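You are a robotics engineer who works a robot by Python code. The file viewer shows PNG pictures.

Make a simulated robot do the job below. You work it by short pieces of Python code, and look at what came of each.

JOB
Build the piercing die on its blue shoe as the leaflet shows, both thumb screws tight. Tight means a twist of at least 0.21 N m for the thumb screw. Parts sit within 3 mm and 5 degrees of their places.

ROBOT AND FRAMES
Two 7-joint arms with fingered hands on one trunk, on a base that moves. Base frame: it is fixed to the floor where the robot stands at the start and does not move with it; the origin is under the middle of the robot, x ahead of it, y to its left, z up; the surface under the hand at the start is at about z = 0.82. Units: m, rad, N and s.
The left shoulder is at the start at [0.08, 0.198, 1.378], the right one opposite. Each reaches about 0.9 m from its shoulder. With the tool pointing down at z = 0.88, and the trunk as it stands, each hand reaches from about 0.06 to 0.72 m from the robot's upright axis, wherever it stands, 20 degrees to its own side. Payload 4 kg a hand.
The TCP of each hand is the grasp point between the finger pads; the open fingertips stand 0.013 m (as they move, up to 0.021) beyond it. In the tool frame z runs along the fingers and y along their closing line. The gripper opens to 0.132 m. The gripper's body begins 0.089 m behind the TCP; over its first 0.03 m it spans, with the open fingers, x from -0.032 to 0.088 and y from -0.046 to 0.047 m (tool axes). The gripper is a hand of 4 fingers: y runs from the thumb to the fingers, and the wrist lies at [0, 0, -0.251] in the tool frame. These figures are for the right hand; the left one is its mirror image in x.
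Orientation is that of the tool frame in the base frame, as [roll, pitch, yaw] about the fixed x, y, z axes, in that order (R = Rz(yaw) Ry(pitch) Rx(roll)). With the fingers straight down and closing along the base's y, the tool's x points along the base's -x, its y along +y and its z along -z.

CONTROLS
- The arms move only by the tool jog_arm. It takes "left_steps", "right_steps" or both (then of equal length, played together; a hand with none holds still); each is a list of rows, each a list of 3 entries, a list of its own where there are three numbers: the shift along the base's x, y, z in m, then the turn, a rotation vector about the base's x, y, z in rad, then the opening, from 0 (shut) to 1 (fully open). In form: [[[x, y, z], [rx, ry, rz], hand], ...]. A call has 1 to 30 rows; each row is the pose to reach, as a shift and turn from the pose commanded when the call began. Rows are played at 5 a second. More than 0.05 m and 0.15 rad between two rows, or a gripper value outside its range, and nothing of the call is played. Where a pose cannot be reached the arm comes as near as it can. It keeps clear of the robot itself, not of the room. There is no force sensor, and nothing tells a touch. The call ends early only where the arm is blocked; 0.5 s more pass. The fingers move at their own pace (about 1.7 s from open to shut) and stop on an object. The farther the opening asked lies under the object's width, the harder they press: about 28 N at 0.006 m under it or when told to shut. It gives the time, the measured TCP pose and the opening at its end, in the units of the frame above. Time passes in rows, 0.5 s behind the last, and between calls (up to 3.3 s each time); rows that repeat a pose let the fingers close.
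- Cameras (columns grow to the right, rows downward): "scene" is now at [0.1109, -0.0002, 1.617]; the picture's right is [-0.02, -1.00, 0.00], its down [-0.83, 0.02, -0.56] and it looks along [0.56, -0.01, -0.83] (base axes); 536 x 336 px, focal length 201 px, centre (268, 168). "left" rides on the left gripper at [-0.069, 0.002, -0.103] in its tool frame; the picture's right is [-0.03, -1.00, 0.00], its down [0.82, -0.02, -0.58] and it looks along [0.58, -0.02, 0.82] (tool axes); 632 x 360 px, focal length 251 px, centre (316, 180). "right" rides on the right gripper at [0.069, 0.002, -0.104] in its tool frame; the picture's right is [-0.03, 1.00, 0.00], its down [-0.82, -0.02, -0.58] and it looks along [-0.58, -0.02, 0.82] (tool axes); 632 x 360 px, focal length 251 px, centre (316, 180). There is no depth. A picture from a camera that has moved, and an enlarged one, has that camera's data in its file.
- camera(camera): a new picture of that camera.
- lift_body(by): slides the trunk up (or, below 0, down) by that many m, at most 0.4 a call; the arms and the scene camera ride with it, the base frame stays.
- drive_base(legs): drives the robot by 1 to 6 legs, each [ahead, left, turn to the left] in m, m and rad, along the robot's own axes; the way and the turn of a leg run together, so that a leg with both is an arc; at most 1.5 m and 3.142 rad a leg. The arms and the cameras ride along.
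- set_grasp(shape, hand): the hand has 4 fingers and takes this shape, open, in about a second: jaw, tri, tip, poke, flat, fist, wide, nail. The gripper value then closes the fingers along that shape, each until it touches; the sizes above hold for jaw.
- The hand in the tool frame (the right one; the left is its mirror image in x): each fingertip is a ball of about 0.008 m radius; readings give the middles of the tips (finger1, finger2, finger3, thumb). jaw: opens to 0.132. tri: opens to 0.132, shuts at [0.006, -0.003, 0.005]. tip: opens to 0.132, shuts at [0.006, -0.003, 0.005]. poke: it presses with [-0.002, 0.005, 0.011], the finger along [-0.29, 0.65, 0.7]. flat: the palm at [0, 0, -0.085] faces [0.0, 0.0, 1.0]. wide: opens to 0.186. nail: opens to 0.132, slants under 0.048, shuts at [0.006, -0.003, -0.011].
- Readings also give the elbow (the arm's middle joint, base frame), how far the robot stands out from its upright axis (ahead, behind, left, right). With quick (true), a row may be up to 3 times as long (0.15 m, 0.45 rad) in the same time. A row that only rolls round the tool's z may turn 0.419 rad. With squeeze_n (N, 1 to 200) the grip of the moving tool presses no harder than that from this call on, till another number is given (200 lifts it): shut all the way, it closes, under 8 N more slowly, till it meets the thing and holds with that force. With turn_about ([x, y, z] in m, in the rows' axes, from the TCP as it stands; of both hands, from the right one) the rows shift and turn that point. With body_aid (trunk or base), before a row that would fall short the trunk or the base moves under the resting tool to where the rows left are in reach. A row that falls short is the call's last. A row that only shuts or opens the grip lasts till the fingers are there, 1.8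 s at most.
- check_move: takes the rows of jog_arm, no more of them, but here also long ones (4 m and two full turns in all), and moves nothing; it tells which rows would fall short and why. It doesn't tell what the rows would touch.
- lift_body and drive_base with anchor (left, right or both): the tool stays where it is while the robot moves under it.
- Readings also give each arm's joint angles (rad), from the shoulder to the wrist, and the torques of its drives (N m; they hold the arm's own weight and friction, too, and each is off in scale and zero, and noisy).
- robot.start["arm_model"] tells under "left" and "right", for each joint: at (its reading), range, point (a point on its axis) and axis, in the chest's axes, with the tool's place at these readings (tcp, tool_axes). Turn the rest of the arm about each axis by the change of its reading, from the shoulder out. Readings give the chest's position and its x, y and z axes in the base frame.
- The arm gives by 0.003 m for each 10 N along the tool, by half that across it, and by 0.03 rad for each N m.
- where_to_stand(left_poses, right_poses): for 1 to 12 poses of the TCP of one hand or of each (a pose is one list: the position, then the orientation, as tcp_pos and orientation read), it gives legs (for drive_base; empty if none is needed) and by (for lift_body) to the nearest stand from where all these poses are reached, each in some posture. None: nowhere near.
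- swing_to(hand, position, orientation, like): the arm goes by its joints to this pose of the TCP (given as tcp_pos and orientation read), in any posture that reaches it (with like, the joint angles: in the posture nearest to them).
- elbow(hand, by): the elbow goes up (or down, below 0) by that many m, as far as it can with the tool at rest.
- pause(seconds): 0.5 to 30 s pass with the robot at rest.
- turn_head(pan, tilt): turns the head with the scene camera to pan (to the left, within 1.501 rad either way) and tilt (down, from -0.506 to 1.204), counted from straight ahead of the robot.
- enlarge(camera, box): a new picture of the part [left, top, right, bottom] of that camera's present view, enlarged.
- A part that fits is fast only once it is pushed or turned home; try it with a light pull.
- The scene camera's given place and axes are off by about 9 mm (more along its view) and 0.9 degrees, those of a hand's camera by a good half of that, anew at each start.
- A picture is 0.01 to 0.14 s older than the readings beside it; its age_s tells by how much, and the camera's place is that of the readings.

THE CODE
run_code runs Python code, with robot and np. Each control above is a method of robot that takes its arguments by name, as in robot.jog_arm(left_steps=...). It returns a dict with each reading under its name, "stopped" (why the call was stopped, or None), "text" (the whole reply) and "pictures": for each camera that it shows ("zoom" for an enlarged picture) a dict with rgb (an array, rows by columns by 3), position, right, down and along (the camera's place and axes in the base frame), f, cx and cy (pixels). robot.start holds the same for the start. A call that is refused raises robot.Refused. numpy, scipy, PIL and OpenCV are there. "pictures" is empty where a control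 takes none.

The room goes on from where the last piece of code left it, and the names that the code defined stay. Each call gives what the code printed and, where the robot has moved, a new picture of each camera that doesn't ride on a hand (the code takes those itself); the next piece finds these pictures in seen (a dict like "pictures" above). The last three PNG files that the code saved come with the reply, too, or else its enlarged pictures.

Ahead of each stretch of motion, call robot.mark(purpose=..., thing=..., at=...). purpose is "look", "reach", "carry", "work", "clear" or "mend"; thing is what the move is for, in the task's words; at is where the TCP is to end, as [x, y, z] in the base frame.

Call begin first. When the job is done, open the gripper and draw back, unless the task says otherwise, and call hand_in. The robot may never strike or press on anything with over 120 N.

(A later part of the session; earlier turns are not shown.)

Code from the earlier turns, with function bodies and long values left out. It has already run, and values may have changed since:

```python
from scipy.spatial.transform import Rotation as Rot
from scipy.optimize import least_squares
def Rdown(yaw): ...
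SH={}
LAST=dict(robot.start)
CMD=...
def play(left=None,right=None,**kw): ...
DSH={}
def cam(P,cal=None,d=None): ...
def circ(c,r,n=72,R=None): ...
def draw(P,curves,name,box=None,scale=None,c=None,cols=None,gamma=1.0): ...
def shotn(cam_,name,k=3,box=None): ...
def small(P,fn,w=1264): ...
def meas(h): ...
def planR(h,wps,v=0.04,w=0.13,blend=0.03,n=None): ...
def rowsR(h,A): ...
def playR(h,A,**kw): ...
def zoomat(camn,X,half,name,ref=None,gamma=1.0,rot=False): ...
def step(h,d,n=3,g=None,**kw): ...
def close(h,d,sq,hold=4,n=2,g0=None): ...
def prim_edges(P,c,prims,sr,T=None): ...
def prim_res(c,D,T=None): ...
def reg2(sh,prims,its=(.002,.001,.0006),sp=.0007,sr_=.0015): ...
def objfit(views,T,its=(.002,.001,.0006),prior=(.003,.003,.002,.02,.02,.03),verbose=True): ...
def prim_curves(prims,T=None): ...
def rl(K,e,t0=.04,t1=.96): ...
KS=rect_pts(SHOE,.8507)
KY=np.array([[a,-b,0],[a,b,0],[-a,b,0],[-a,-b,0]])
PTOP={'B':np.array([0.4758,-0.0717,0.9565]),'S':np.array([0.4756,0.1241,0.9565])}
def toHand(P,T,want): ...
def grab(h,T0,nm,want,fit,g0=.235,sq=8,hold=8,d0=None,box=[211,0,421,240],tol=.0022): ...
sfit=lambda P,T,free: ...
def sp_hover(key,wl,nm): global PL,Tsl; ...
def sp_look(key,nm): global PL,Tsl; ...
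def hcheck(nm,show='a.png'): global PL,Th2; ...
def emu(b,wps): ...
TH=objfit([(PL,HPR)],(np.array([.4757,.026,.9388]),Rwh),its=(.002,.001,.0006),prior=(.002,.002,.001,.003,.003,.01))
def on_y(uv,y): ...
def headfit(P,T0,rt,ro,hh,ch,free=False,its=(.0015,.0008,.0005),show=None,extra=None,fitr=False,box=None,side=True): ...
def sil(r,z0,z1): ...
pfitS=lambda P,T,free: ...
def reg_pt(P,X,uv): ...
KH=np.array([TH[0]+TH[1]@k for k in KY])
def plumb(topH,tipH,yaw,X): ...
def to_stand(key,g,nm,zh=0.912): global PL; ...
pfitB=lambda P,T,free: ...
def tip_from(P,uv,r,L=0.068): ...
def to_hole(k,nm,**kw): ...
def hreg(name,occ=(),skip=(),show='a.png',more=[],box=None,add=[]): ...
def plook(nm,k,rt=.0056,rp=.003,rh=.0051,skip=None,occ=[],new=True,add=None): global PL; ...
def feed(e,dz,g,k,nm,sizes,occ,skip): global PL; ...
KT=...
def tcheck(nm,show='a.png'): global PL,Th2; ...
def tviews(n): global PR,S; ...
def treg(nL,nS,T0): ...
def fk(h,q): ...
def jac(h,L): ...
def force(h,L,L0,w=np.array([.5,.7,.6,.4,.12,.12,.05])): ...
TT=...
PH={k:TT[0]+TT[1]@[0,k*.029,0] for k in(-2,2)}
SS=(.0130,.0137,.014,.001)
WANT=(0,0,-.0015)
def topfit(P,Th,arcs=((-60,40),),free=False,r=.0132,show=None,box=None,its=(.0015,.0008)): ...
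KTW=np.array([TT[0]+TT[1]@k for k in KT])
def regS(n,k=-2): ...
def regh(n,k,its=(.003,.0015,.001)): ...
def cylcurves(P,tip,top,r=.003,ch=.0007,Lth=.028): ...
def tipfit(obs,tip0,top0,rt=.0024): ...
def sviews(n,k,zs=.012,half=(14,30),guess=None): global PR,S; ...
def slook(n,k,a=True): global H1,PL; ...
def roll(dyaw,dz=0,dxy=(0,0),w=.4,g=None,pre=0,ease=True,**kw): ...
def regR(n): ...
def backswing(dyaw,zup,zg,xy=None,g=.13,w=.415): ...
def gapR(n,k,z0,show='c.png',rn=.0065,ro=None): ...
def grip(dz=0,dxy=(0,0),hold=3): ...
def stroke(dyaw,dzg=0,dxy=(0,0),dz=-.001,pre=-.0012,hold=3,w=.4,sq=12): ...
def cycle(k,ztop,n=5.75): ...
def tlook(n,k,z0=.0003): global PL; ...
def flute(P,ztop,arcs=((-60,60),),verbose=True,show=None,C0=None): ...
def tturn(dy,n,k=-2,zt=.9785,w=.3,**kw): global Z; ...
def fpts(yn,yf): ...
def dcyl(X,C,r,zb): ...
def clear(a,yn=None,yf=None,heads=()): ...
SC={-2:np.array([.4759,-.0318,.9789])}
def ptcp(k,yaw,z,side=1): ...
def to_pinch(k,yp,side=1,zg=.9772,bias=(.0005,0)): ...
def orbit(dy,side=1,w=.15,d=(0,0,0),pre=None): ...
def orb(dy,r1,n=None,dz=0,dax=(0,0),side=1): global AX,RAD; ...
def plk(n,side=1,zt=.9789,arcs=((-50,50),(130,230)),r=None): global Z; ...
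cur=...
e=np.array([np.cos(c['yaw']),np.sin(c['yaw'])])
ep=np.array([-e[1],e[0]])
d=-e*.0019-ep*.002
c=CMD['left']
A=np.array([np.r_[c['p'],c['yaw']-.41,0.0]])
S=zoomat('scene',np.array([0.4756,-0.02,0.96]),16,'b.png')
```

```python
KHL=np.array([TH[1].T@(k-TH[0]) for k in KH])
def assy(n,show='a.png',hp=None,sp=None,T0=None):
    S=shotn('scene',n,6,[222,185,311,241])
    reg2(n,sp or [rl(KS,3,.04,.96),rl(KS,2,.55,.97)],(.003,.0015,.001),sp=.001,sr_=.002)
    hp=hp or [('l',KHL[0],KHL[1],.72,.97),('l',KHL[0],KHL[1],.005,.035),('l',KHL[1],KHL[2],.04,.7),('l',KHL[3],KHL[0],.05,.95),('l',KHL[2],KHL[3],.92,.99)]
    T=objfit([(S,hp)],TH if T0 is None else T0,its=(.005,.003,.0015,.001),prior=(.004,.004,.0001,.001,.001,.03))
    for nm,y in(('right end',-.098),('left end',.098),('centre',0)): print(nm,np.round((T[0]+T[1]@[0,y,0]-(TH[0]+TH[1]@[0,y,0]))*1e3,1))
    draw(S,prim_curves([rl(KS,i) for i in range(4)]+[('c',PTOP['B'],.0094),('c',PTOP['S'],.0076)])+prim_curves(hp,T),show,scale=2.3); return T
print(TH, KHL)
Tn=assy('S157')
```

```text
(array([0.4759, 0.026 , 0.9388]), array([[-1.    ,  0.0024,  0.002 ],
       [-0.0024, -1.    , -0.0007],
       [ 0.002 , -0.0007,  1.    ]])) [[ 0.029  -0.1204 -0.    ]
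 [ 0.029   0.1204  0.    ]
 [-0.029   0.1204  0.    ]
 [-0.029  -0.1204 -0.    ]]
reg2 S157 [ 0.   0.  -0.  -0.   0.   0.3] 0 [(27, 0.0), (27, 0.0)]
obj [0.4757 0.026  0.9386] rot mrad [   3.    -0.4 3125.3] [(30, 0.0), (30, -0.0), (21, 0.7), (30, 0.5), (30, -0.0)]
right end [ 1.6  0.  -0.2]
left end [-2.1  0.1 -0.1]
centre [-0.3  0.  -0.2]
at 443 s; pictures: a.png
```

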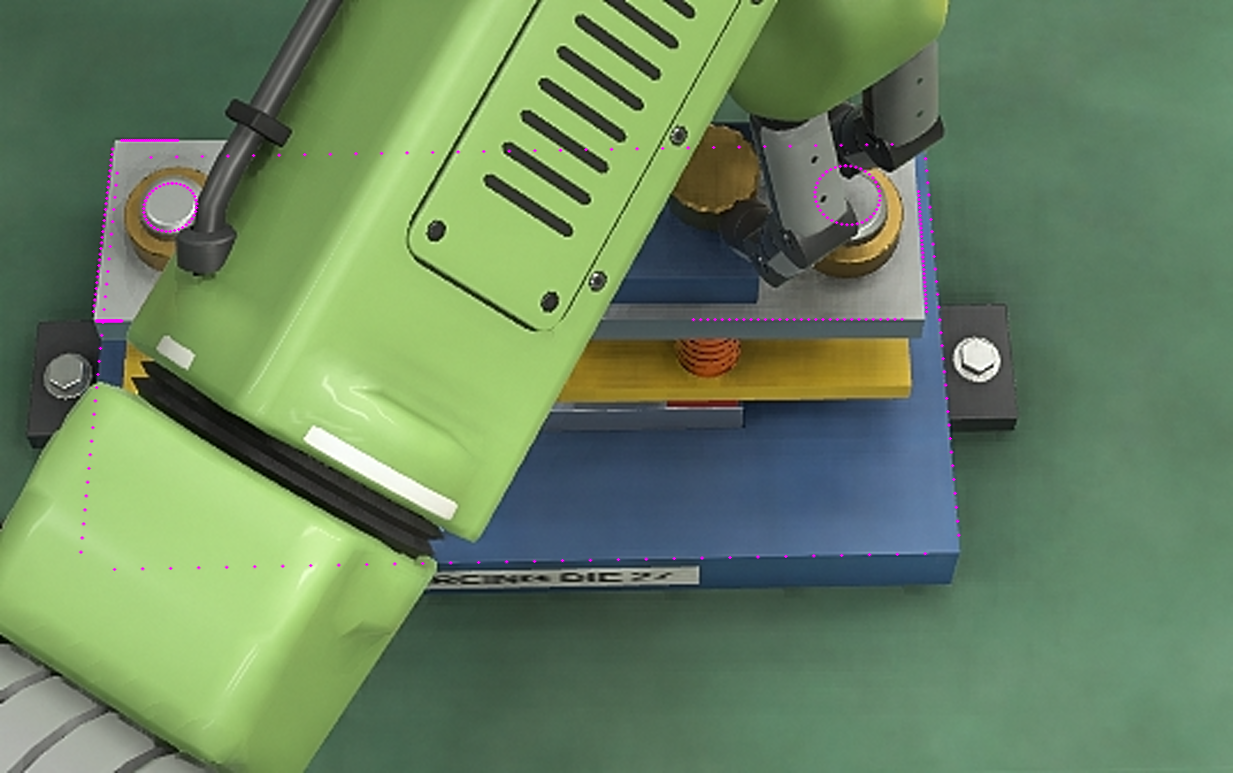

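```python
def assy(n,show='a.png',hp=None,sp=None,T0=None):
    S=shotn('scene',n,6,[222,185,311,241])
    reg2(n,sp or [rl(KS,3,.04,.96),rl(KS,2,.55,.97)],(.003,.0015,.001),sp=.001,sr_=.002)
    hp=hp or [('l',KHL[0],KHL[1],.72,.97),('l',KHL[0],KHL[1],.005,.035),('l',KHL[1],KHL[2],.04,.7),('l',KHL[3],KHL[0],.05,.95),('l',KHL[2],KHL[3],.92,.99)]
    T=objfit([(S,hp)],TH if T0 is None else T0,its=(.005,.003,.0015,.001),prior=(.004,.004,.0001,.001,.001,.03))
    print({nm:np.round((T[0]+T[1]@[0,y,0]-(TH[0]+TH[1]@[0,y,0]))[:2]*1e3,1).tolist() for nm,y in(('left end',-.098),('centre',0),('right end',.098))})
    draw(S,prim_curves([rl(KS,i) for i in range(4)]+[('c',PTOP['B'],.0094),('c',PTOP['S'],.0076)])+prim_curves(hp,T),show,scale=2.3); return T
c=CMD['left']; robot.mark(purpose='mend',thing='holder',at=[float(x) for x in c['p']+[.002,-.003,0]])
A=np.array([np.r_[c['p']+np.array([.0022,-.003,0])*u,c['yaw']+.015*u,0.0] for u in(.5,1)])
play(left=A); plk(158); Tn=assy('S158','b.png')
```

```text
left t 444.0 tcp [ 0.4874 -0.046   0.974 ] meas-cmd mm [-3.5 -1.3 -2.2] rot mrad [-0.  4. 16.] open 0.0175 stop None
   q [-0.562, 0.026, 0.759, 1.086, 2.244, 2.388, 0.274] tau [2.33, 15.16, 12.4, 6.7, -1.17, -2.22, -0.38] chest [0.0263, -0.0028, 1.4337]
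Z158 flute world 4.5 hand 19.5 amp 0.20 r 13.23 mad 0.04 hand yaw -55.0 centre in hand [-19.1   1.3  -3.5]
F [11.7 -1.5 -4. ] j7 -0.40 about screw -0.24 [[-0.018, 0.0198, 0.0054], [0.0182, 0.0035, 0.0048], [0.0182, -0.0063, 0.0037], [-0.0197, -0.0168, 0.0025]]
reg2 S158 [ 0.   0.  -0.  -0.1  0.   0.1] 0 [(30, 0.0), (28, 0.0)]
obj [0.4767 0.0261 0.9385] rot mrad [   2.9   -0.6 3135. ] [(29, 0.0), (30, -0.1), (27, 0.5), (26, 0.6), (30, -0.1)]
{'left end': [1.6, 0.1], 'centre': [0.7, 0.1], 'right end': [-0.2, 0.1]}
at 444 s; pictures: scene, a.png, b.png
```

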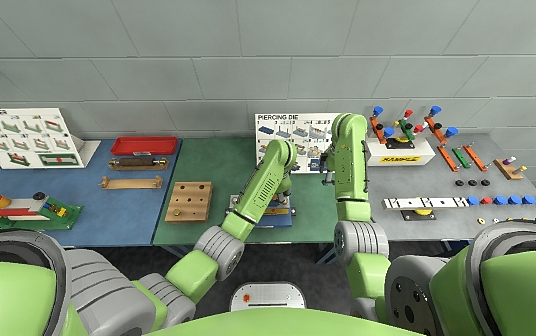

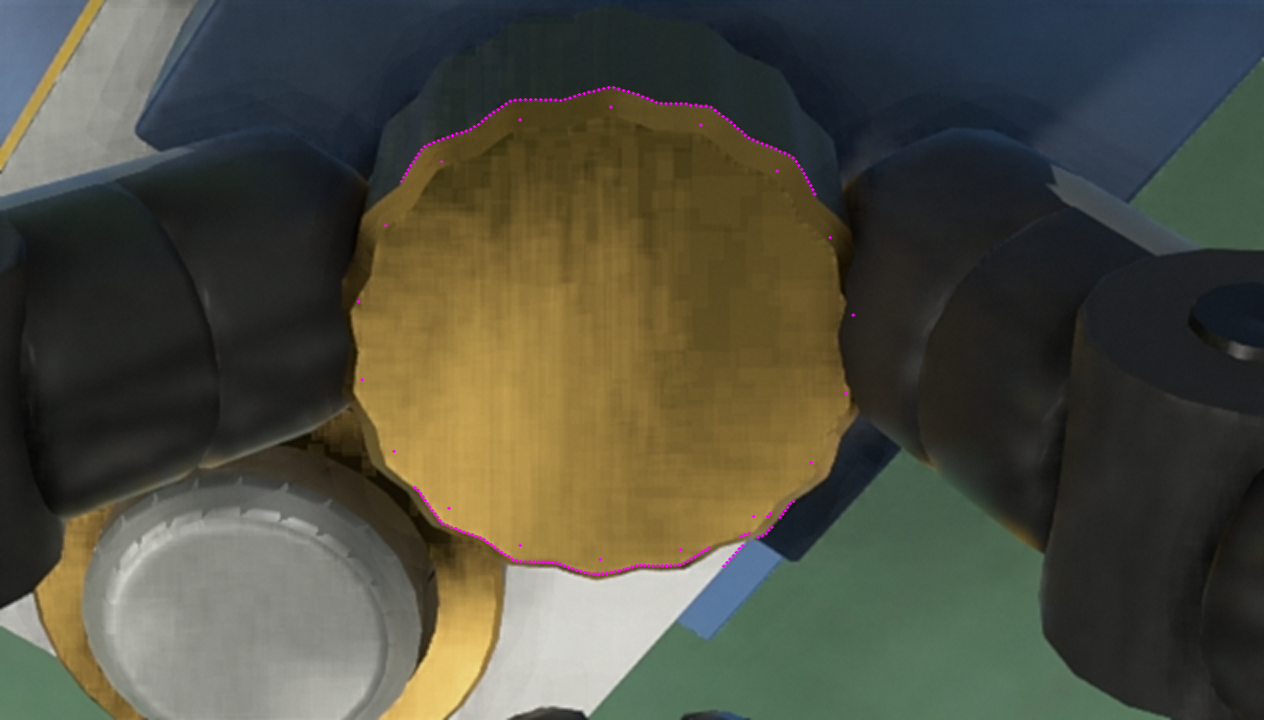

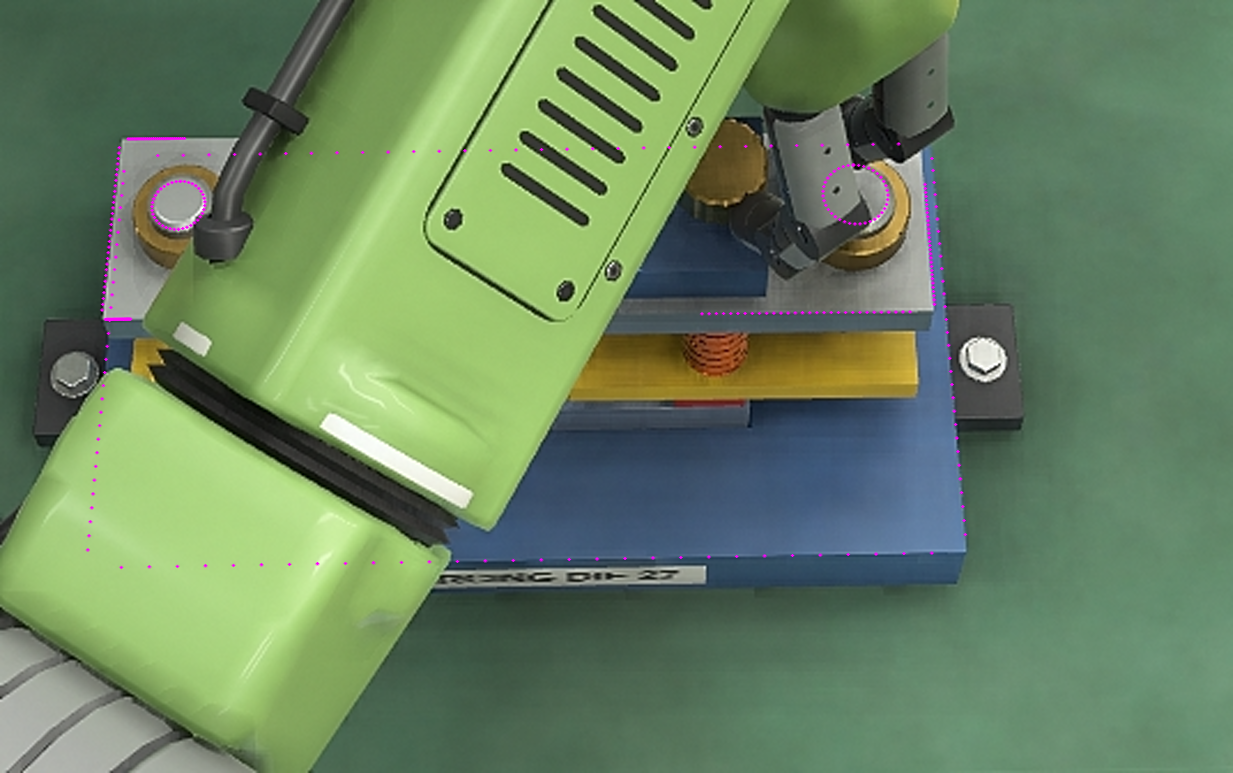

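```python
c=CMD['left']; pm=meas('left'); p1=c['p']+[-.003,-.001,0]
A0=[(c['p']+[-.002,-.0007,0],c['R'],0.0),(p1,c['R'],0.30)]
hp=np.array([0.4608,0.3797,0.912]); sv=dict(c); c['p']=p1.copy(); c['g']=.30
wps=[(p1+[0,0,.04],None,None),([0.47,0.16,1.02],Rdown(-.4),0.28),([hp[0],hp[1]-.01,0.965],Rdown(0),0.27),(hp,None,None)]
A=planR('left',wps,v=0.042,blend=0.025); c.update(sv)
t_=robot.check_move(left_steps=rowsR('left',A0+A))['text']; print(len(A),t_.split('\n')[0])
if 'short' not in t_:
    robot.mark(purpose='clear',thing='thumb screw',at=[float(x) for x in p1]); playR('left',A0)
    print(LAST['left_fingertips'])
    robot.mark(purpose='reach',thing='thumb screw',at=[float(x) for x in hp]); playR('left',A)
    PL=shotn('left','L159',3,[211,0,421,240]); T=headfit(PL,(np.r_[hp[:2],.883],np.eye(3)),*SS,show='a.png',its=(.003,.0015,.0008))
    Tn=assy('S159','b.png',hp=[('l',KHL[0],KHL[1],.03,.97),('l',KHL[1],KHL[2],.04,.96),('l',KHL[3],KHL[0],.05,.95),('l',KHL[2],KHL[3],.85,.99),('l',KHL[2],KHL[3],.01,.15)],sp=[rl(KS,3,.04,.96),rl(KS,2,.03,.97),rl(KS,1,.5,.97)])
    PR=zoomat('right',PH[-2]+[0,0,.004],36,'c.png',gamma=.8)
```

```text
14 every row is in reach
left t 444.8 tcp [ 0.4878 -0.0467  0.9757] meas-cmd mm [-0.1 -1.  -0.5] rot mrad [-0. -3.  4.] open 0.0198 stop None
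   q [-0.569, 0.016, 0.768, 1.093, 2.236, 2.391, 0.265] tau [-0.33, 11.08, 11.15, 5.93, -0.01, -0.15, -0.01] chest [0.0286, -0.0037, 1.4327]
[[-0.0174, 0.0218, 0.006], [0.0177, 0.0061, 0.0042], [0.0175, -0.0079, 0.0046], [-0.0202, -0.0199, 0.0035]]
left t 448.4 tcp [0.4611 0.3809 0.9114] meas-cmd mm [ 0.3  1.2 -0.6] rot mrad [-4.  1.  1.] open 0.0362 stop None
   q [0.483, -0.171, 0.735, 1.183, 2.381, 2.176, 0.328] tau [-0.34, 8.7, 10.41, 6.05, 0.04, -0.11, 0.07] chest [0.0288, -0.001, 1.4328]
L159 top [0.4612 0.381  0.8804] rt 13.00 ro 13.70 axis [-0.  0.  1.] in hand [ 0.4 -0.2 29.5] [(36, 0.1, 1.4), (39, -0.7, 0.8), (33, 0.1, 1.1), (32, 0.5, 0.7)]
reg2 S159 [ 0.  -0.  -0.  -0.1 -0.  -0.1] 0 [(30, -0.0), (27, -0.0), (30, 0.0)]
obj [0.4763 0.0262 0.9386] rot mrad [   2.9   -0.8 3135.6] [(29, -0.0), (30, 0.4), (19, 0.8), (30, -0.0), (30, -0.0)]
{'left end': [1.2, 0.2], 'centre': [0.4, 0.2], 'right end': [-0.4, 0.2]}
at 448 s; pictures: scene, a.png, b.png, c.png
```

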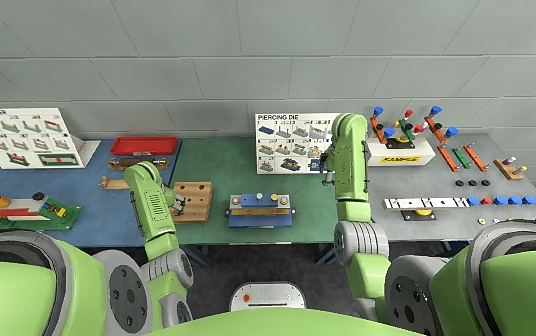

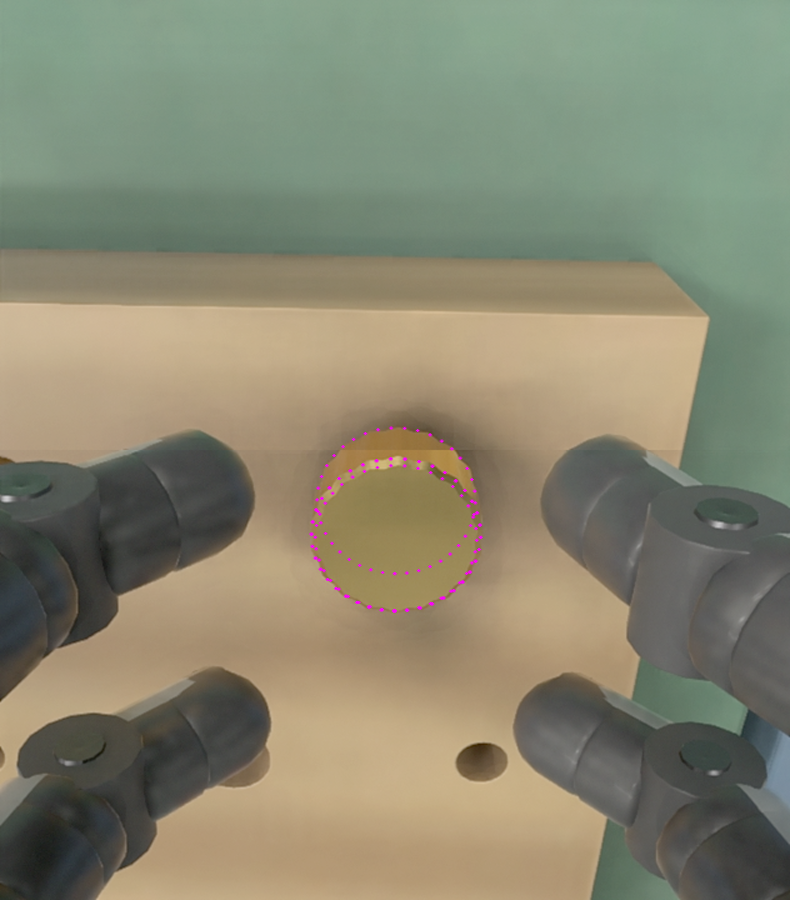

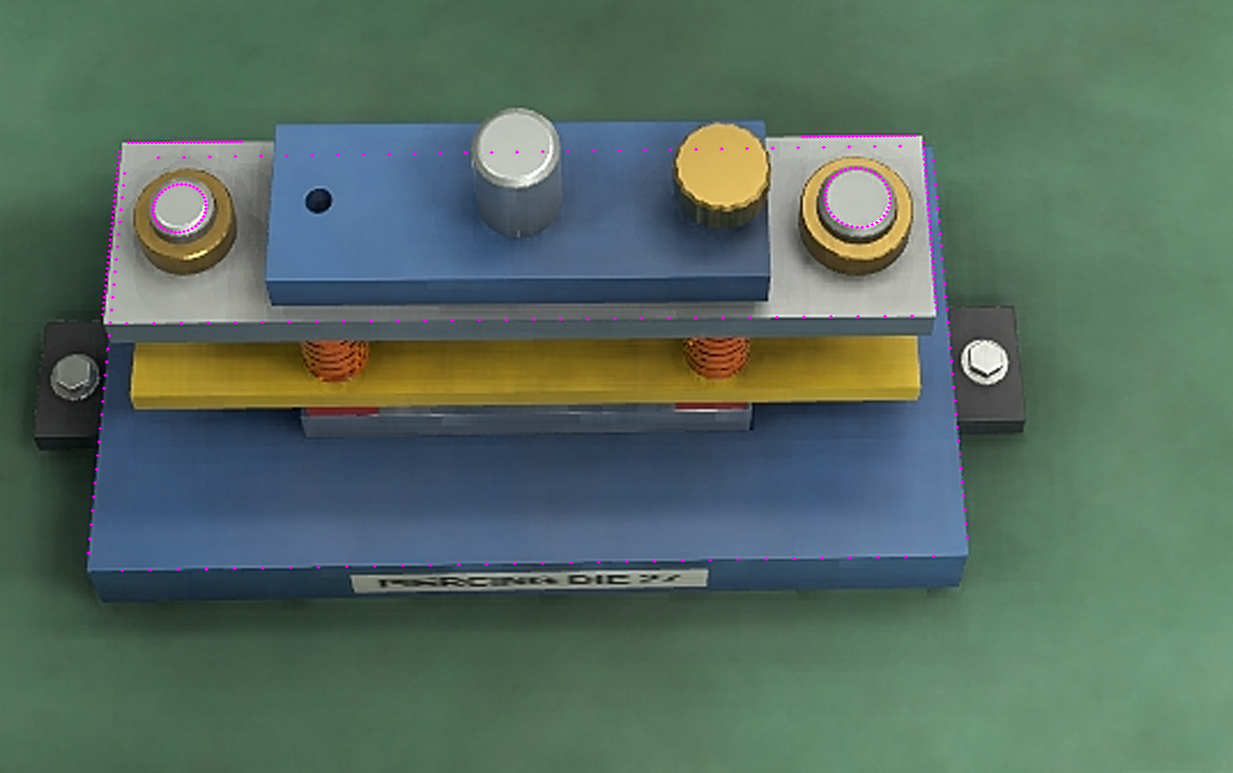

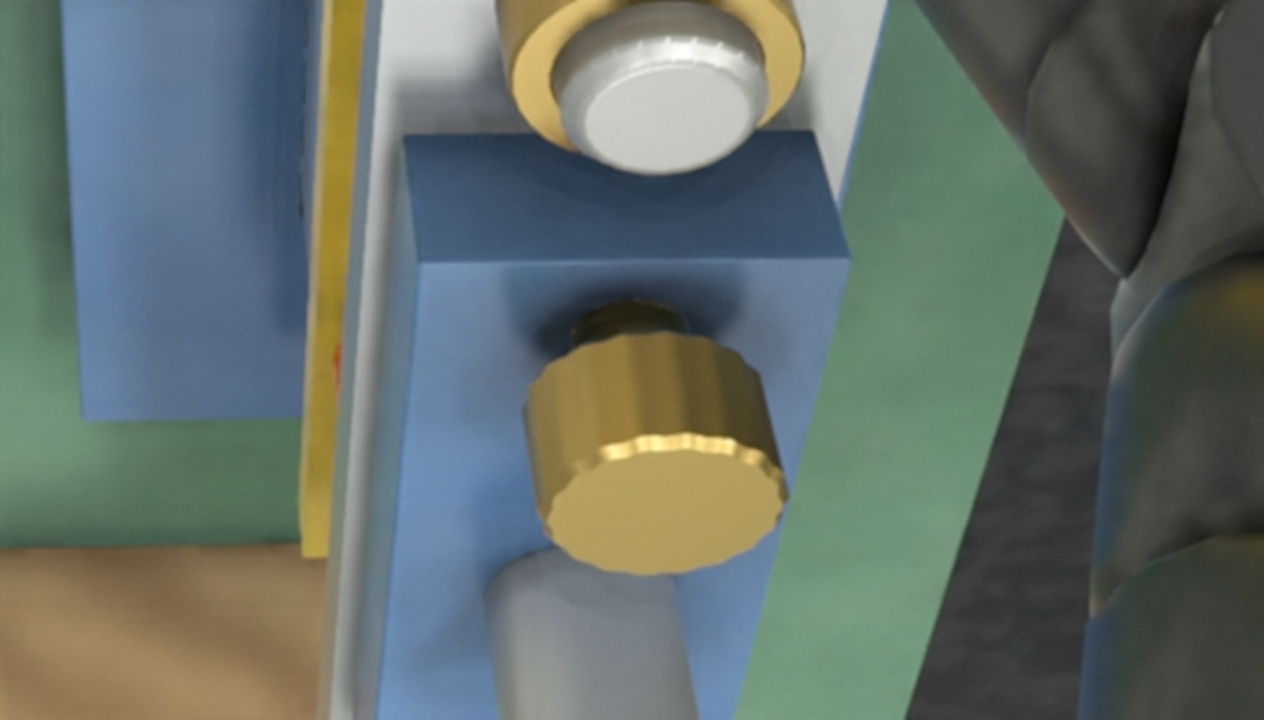

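```python
pS=[('l',KT[0],KT[1],.35,.95),('l',KT[2],KT[3],.05,.95),('l',KT[1],KT[2],.05,.95),('c',[0,.058,0],.0039)]
TT2=objfit([(SH['S159'],pS)],(TT[0]+[.0003,0,0],Rot.from_rotvec([0,0,-.005]).as_matrix()),its=(.002,.001,.0007),prior=(.003,.003,.0001,.001,.001,.02))
PH[2]=TT2[0]+TT2[1]@[0,.058,0]; H2=Tn[0]+Tn[1]@[0,-.058,0]; print(PH[2],H2)
d=toHand(PL,T,WANT); print(d)
step('left',d*[.8,.8,1],4,g=0.22)
PL=shotn('left','L160',3,[211,0,421,240]); T=headfit(PL,T,*SS,show='a.png',its=(.002,.001,.0008)); d=toHand(PL,T,WANT); print(LAST['left_fingertips'], np.round(d*1e3,1))
```

```text
obj [0.4766 0.0264 0.9569] rot mrad [ 0.1  0.1 -6.9] [(25, 0.1), (30, -0.0), (26, -0.3), (35, 0.1)]
[0.477  0.0844 0.9569] [0.4767 0.0842 0.9387]
[ 0.0003  0.0001 -0.031 ]
left t 449.5 tcp [0.4611 0.3801 0.8814] meas-cmd mm [0.  0.3 0.4] rot mrad [-2. -0.  1.] open 0.0284 stop None
   q [0.483, -0.138, 0.651, 1.162, 2.447, 2.059, 0.394] tau [0.21, 8.78, 10.14, 6.1, 0.03, -0.08, 0.05] chest [0.0289, -0.0007, 1.4327]
L160 top [0.4607 0.381  0.881 ] rt 13.00 ro 13.70 axis [-0. -0.  1.] in hand [ 0.8 -0.3 -0.2] [(38, 0.4, 1.2), (36, -0.7, 0.9), (37, -0.0, 1.0), (36, 0.4, 0.9)]
[[-0.0176, 0.0214, 0.0055], [0.0175, 0.0223, 0.0052], [0.0178, -0.0224, 0.0051], [-0.019, -0.022, 0.0051]] [ 0.8  0.3 -1.3]
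at 450 s; pictures: scene, a.png
```

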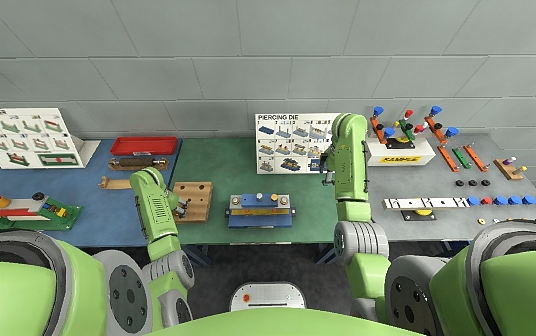

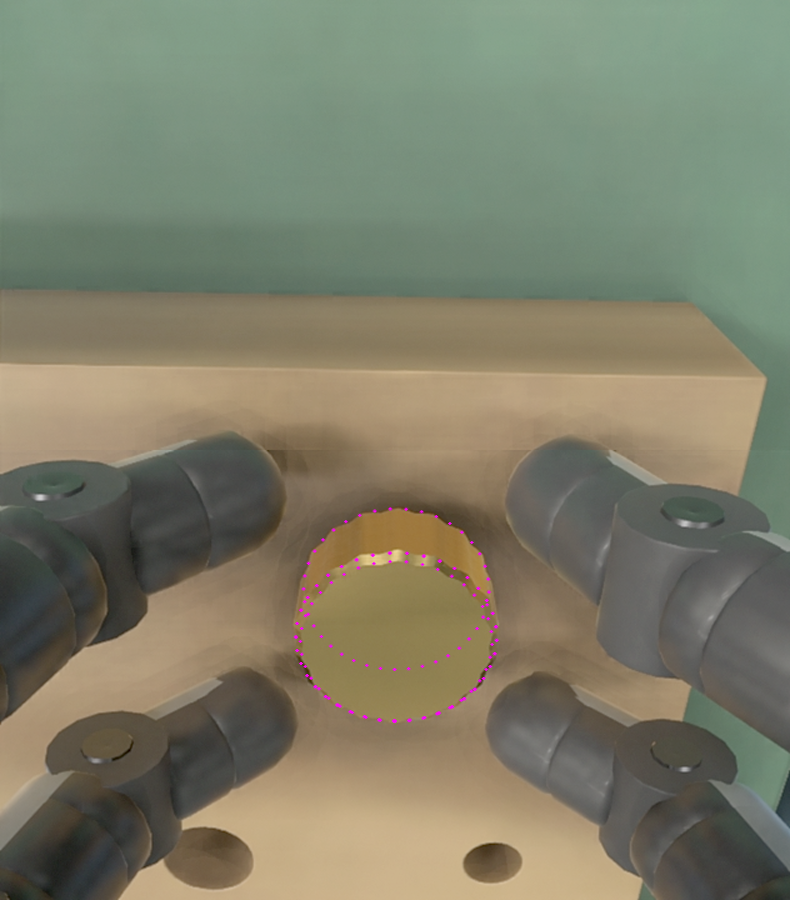

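```python
for z in(.982,.979,.977): print(z,[(round(y,1),float(clear(np.r_[PH[2][:2],z,y,.12])[0]),float(clear(np.r_[PH[2][:2],z,y,0],.0055,.0055)[0])) for y in np.arange(-3.1,-4.3,-.1)])
close('left',[.0002,.0001,-.0008],12,hold=5,n=1,g0=.16)
PL=shotn('left','L161',3,[211,0,421,240]); flute(PL,.883,show='a.png'); f=np.array(LAST['left_fingertips'])
if np.abs(f[:,1]).max()<.009:
    c=CMD['left']; hp=np.array([PH[2][0],PH[2][1],1.019]); Y=1.80
    robot.mark(purpose='carry',thing='thumb screw',at=[float(hp[0]),float(hp[1]),0.982])
    wps=[(c['p']+[0,0,.04],None,None),([0.465,0.27,1.0],Rdown(0.75),None),([0.475,0.13,1.024],Rdown(1.6),None),(hp,Rdown(Y),None)]
    A=[(c['p']+[0,0,.003],c['R'],0.)]+planR('left',wps,v=0.03,blend=0.015); t_=robot.check_move(left_steps=rowsR('left',A))['text']; print(len(A),t_.split('\n')[0])
    print(np.round([a[0] for a in A],3))
```

```text
0.982 [(np.float64(-3.1), 7.6, 16.3), (np.float64(-3.2), 7.5, 16.2), (np.float64(-3.3), 5.8, 14.1), (np.float64(-3.4), 3.7, 12.4), (np.float64(-3.5), 2.3, 11.0), (np.float64(-3.6), 1.7, 9.7), (np.float64(-3.7), 1.2, 8.4), (np.float64(-3.8), 1.1, 7.2), (np.float64(-3.9), 1.7, 6.6), (np.float64(-4.0), 3.1, 6.6), (np.float64(-4.1), 5.4, 7.2), (np.float64(-4.2), 8.4, 8.5)]
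0.979 [(np.float64(-3.1), 6.2, 14.6), (np.float64(-3.2), 6.1, 14.5), (np.float64(-3.3), 4.3, 12.2), (np.float64(-3.4), 2.0, 10.4), (np.float64(-3.5), 0.4, 9.0), (np.float64(-3.6), -0.4, 8.1), (np.float64(-3.7), -1.2, 7.1), (np.float64(-3.8), -1.4, 5.8), (np.float64(-3.9), -0.6, 5.1), (np.float64(-4.0), 1.2, 5.1), (np.float64(-4.1), 3.8, 5.8), (np.float64(-4.2), 7.0, 7.2)]
0.977 [(np.float64(-3.1), 5.6, 13.6), (np.float64(-3.2), 5.5, 13.5), (np.float64(-3.3), 3.6, 11.1), (np.float64(-3.4), 1.2, 9.1), (np.float64(-3.5), -0.5, 7.6), (np.float64(-3.6), -1.4, 6.7), (np.float64(-3.7), -2.6, 6.4), (np.float64(-3.8), -2.8, 5.1), (np.float64(-3.9), -1.9, 4.4), (np.float64(-4.0), 0.1, 4.4), (np.float64(-4.1), 3.0, 5.1), (np.float64(-4.2), 6.4, 6.6)]
left t 452.1 tcp [0.4606 0.3808 0.8795] meas-cmd mm [-0.7  0.9 -0.7] rot mrad [-2. -0.  1.] open 0.0002 stop None
   q [0.482, -0.133, 0.644, 1.159, 2.452, 2.051, 0.4] tau [0.11, 9.65, 10.2, 6.03, 0.02, -0.02, 0.04] chest [0.0288, -0.0007, 1.4327]
   tips [[-0.0182, 0.0064, 0.0046], [0.0178, 0.0054, 0.0035], [0.018, -0.0065, 0.0052], [-0.0193, -0.0068, 0.0036]]
L161 flute world 12.0 hand 12.0 amp 0.19 r 13.02 mad 0.11 hand yaw 0.0 centre in hand [-0.7 -1.  -4.1]
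18 every row is in reach
[[0.461 0.38  0.883]
 [0.461 0.38  0.893]
 [0.461 0.378 0.918]
 [0.462 0.36  0.935]
 [0.463 0.341 0.948]
 [0.463 0.323 0.962]
 [0.464 0.304 0.975]
 [0.464 0.286 0.989]
 [0.465 0.267 1.   ]
 [0.467 0.246 1.004]
 [0.468 0.225 1.008]
 [0.47  0.204 1.011]
 [0.471 0.184 1.015]
 [0.473 0.163 1.018]
 [0.474 0.142 1.022]
 [0.476 0.118 1.023]
 [0.477 0.095 1.02 ]
 [0.477 0.084 1.019]]
at 452 s; pictures: scene, a.png
```

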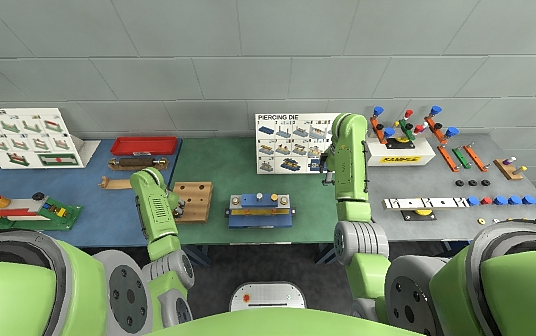

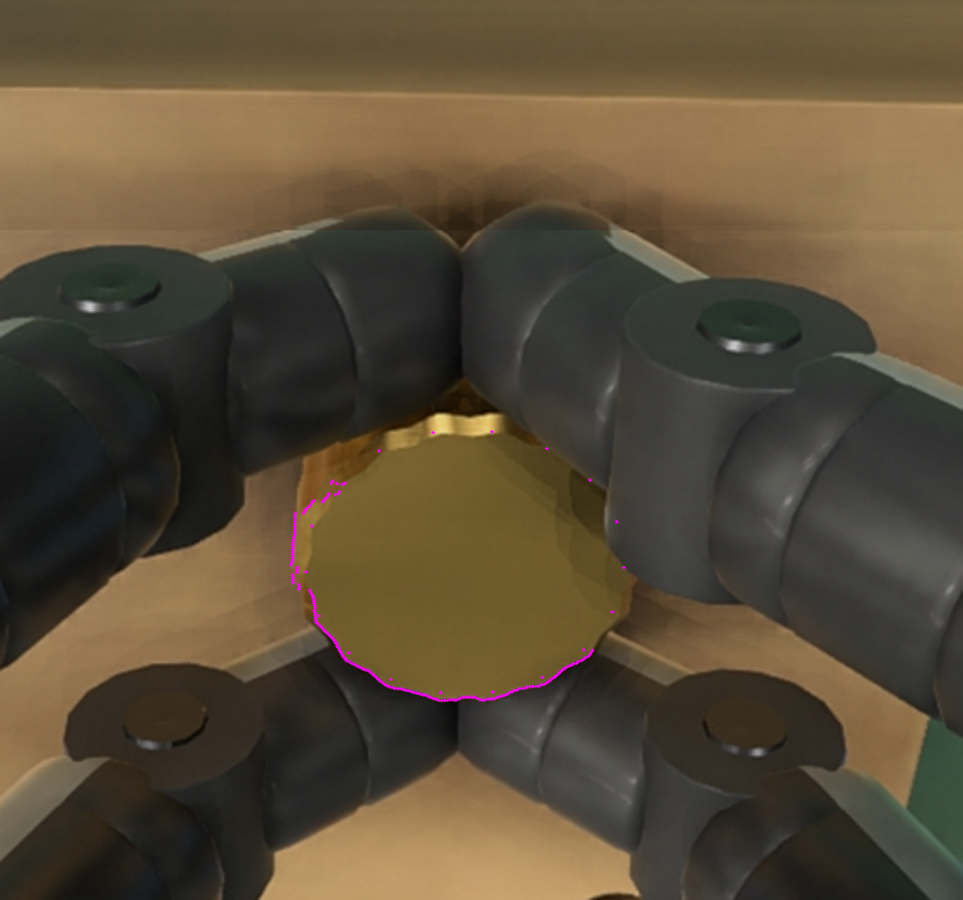

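```python
c=CMD['left']; sv=dict(c); A0=[(c['p']+[0,0,z],c['R'],0.) for z in(.002,.007)]; c['p']=c['p']+[0,0,.007]
wps[0]=(sv['p']+[0,0,.042],None,None); A=A0+planR('left',wps,v=0.03,blend=0.012); c.update(sv)
playR('left',A); print(LAST['left_fingertips'])
PL=shotn('left','L162'); small(PL,'a.png')
S=zoomat('scene',PH[2]+[0,0,.025],16,'b.png',gamma=.8); S['name']='S162'; SH['S162']=S
PR=zoomat('right',PH[2]+[0,0,.028],30,'c.png',gamma=.8); PR['name']='R162'; SH['R162']=PR
```

```text
left t 456.4 tcp [0.4784 0.0845 1.0182] meas-cmd mm [ 1.4  0.1 -0.8] rot mrad [ 2. -1. -1.] open 0.0 stop None
   q [-0.295, -0.286, 1.038, 1.255, 2.005, 2.681, 2.532] tau [0.5, 9.4, 10.74, 5.85, 0.07, 0.06, 0.01] chest [0.0284, -0.0021, 1.4329]
[[-0.0184, 0.0046, 0.0037], [0.0178, 0.0054, 0.0035], [0.0175, -0.0058, 0.0047], [-0.0193, -0.0068, 0.0036]]
at 456 s; pictures: scene, a.png, b.png, c.png
```

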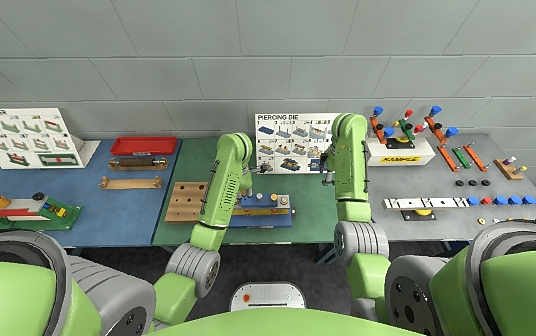

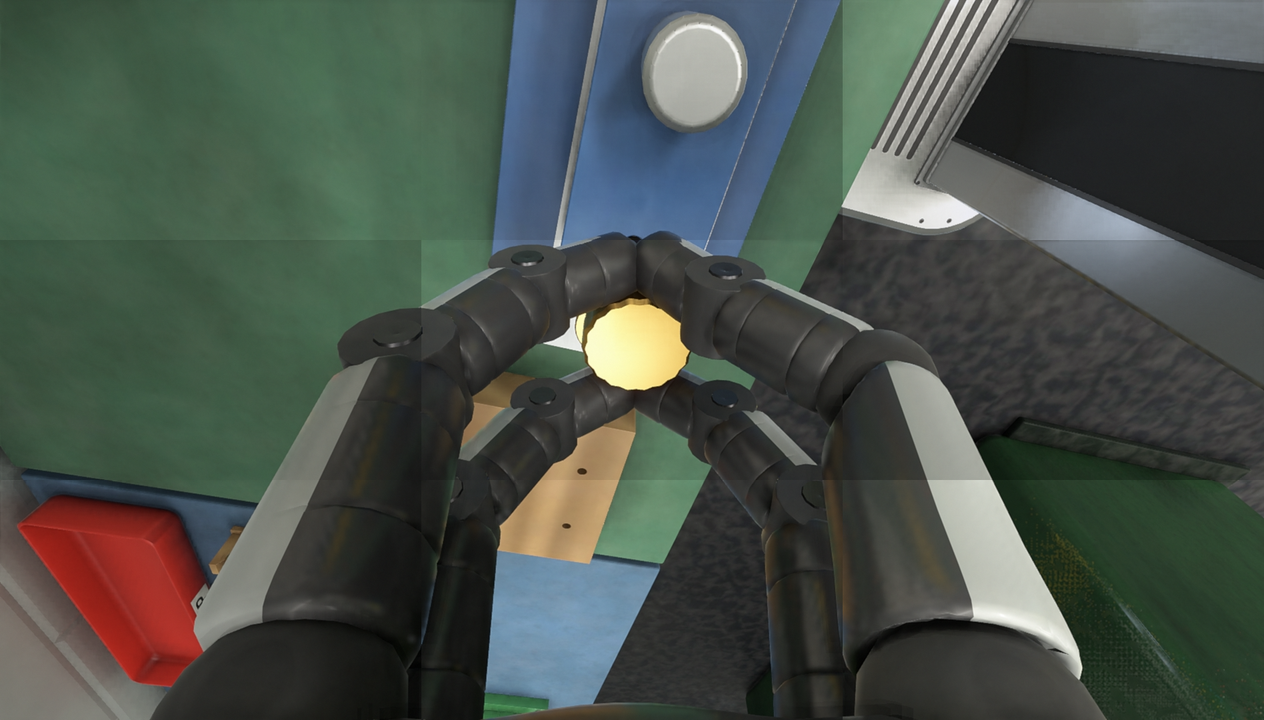

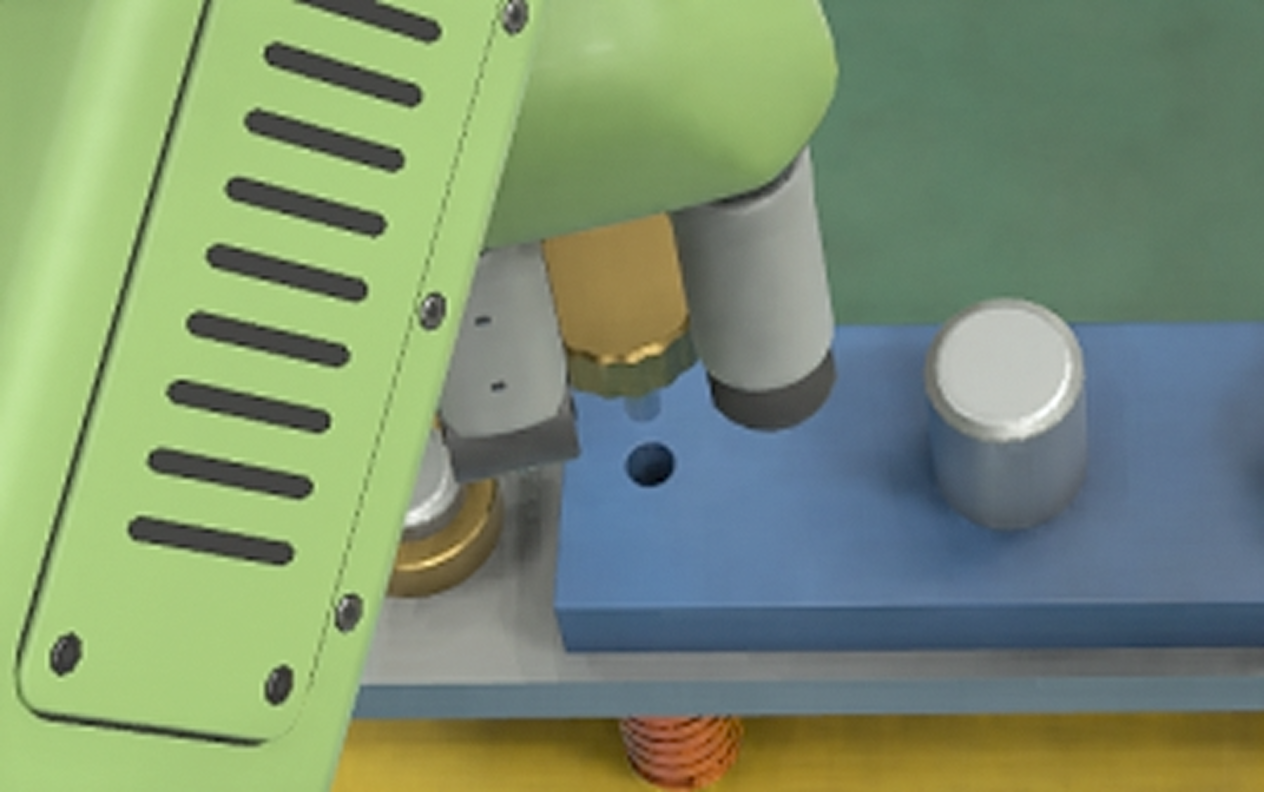

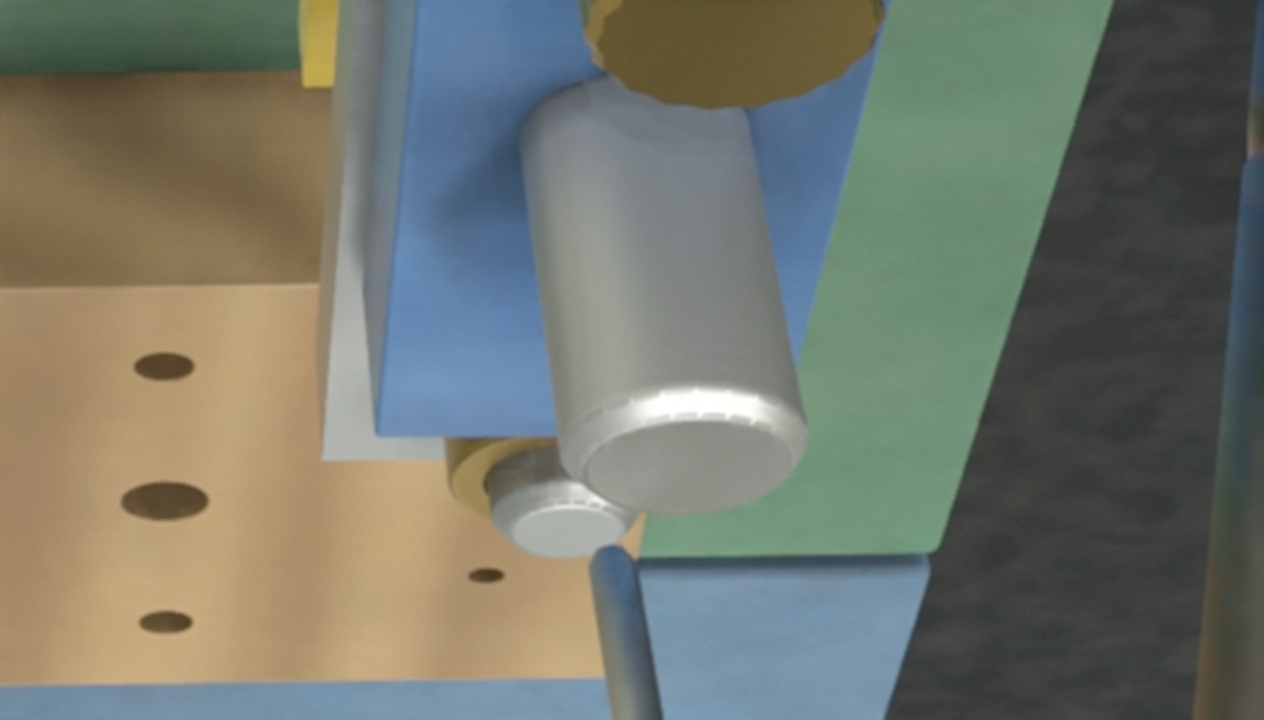

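```python
KTW=np.array([TT2[0]+TT2[1]@k for k in KT])
def regR2(n):
    P=SH[n]; d=DSH['R135'].copy(); pr=[rl(KTW,1,.03,.3),rl(KTW,0,.45,.97),rl(KTW,2,.3,.55)]
    for sr in(.003,.0015,.0008):
        D=prim_edges(P,cam(P,d=d),pr,sr); mk=lambda x:d+np.r_[0,0,0,x,0]
        x=least_squares(lambda x:np.concatenate(prim_res(cam(P,d=mk(x)),D)),[0,0],x_scale=1e-3,loss='soft_l1',f_scale=.5).x; d=mk(x)
    DSH[n]=d; print(n,np.round(d*1e3,1),[(len(v),round(float(np.median(v)),1)) for v in prim_res(cam(P),D)])
regR2('R162'); regh('S162',2)
s=1264/536; top0=meas('left')+[0,0,.003]
tip,top=tipfit([(SH['S162'],np.array([644,423])/s,[np.array([642.5,405])/s],None),(SH['R162'],np.array([610,545])/2,[np.array([613,570])/2,np.array([637,712])/2],None)],top0-[0,0,.046],top0)
print(np.round((tip-PH[2])*1e3,1))
draw(SH['S162'],cylcurves(SH['S162'],tip,top)+[circ(PH[2],.0039,30),circ(top,.013,40),circ(top-[0,0,.014],.0137,40)],'b.png',box=[215,90,325,220],gamma=.8)
draw(SH['R162'],cylcurves(SH['R162'],tip,top)+[circ(PH[2],.0039,30)]+prim_curves([rl(KTW,i) for i in range(4)]),'c.png',box=[150,100,450,360],gamma=.8)
```

```text
R162 [-0.8  0.3  0.1  3.9  5.5  1. ] [(22, 0.1), (15, -0.4), (19, 0.0)]
S162 [ 0.   0.   0.  -0.2 -0.6  0. ] [275.9 197.1]
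tip [0.4773 0.0838 0.9757] top [0.4762 0.0838 1.0211] L 45.5 axis [-0.024  0.002  1.   ] [-1.1 -0.3 -0.  -0.8 -0.   0.2 -0.1 -0.2]
[ 0.3 -0.7 18.8]
at 456 s; pictures: b.png, c.png
```

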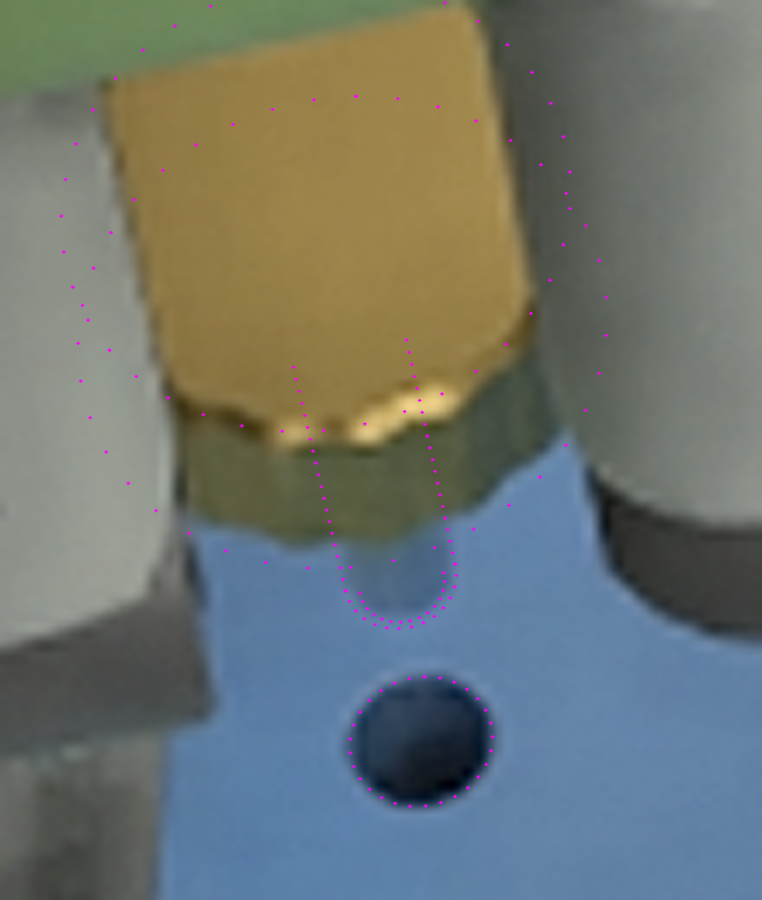

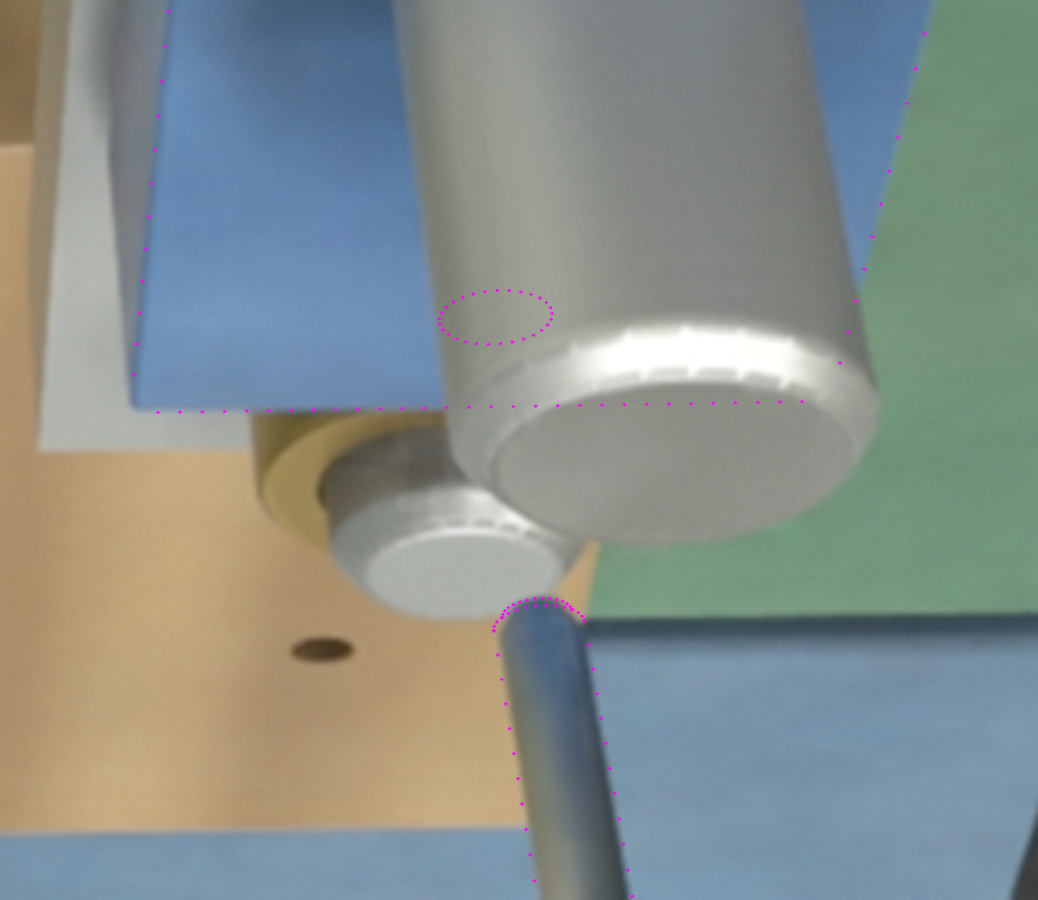

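```python
TIPO=tip-meas('left'); TOPO=top-meas('left')
step('left',[.0001,.0004,-.0162],4)
S=zoomat('scene',PH[2]+[0,0,.012],9,None); S['name']='S163'; SH['S163']=S; DSH['S163']=DSH['S162'].copy()
PR=zoomat('right',PH[2]+[0,0,.028],30,None); PR['name']='R163'; SH['R163']=PR; regR2('R163')
tip=meas('left')+TIPO; top=meas('left')+TOPO; print(np.round((tip-PH[2])*1e3,1))
draw(S,[circ(PH[2],.0039,16)],'b.png',gamma=.8,box=[170,100,370,260])
draw(PR,cylcurves(PR,PH[2]+[0,0,.002],PH[2]+[0,0,.048]),'c.png',box=[150,100,450,360],gamma=.8)
```

```text
left t 457.5 tcp [0.4782 0.0849 1.0024] meas-cmd mm [ 1.1  0.1 -0.4] rot mrad [-3.  2.  2.] open 0.0 stop None
   q [-0.288, -0.262, 0.955, 1.293, 2.059, 2.627, 2.576] tau [0.41, 9.05, 11.11, 6.05, 0.08, -0.06, 0.04] chest [0.0287, -0.0019, 1.4329]
R163 [-0.8  0.3  0.1  3.8  5.7  1. ] [(18, 0.3), (25, -0.4), (25, -0.2)]
[ 0.1 -0.3  3. ]
at 458 s; pictures: scene, b.png, c.png
```

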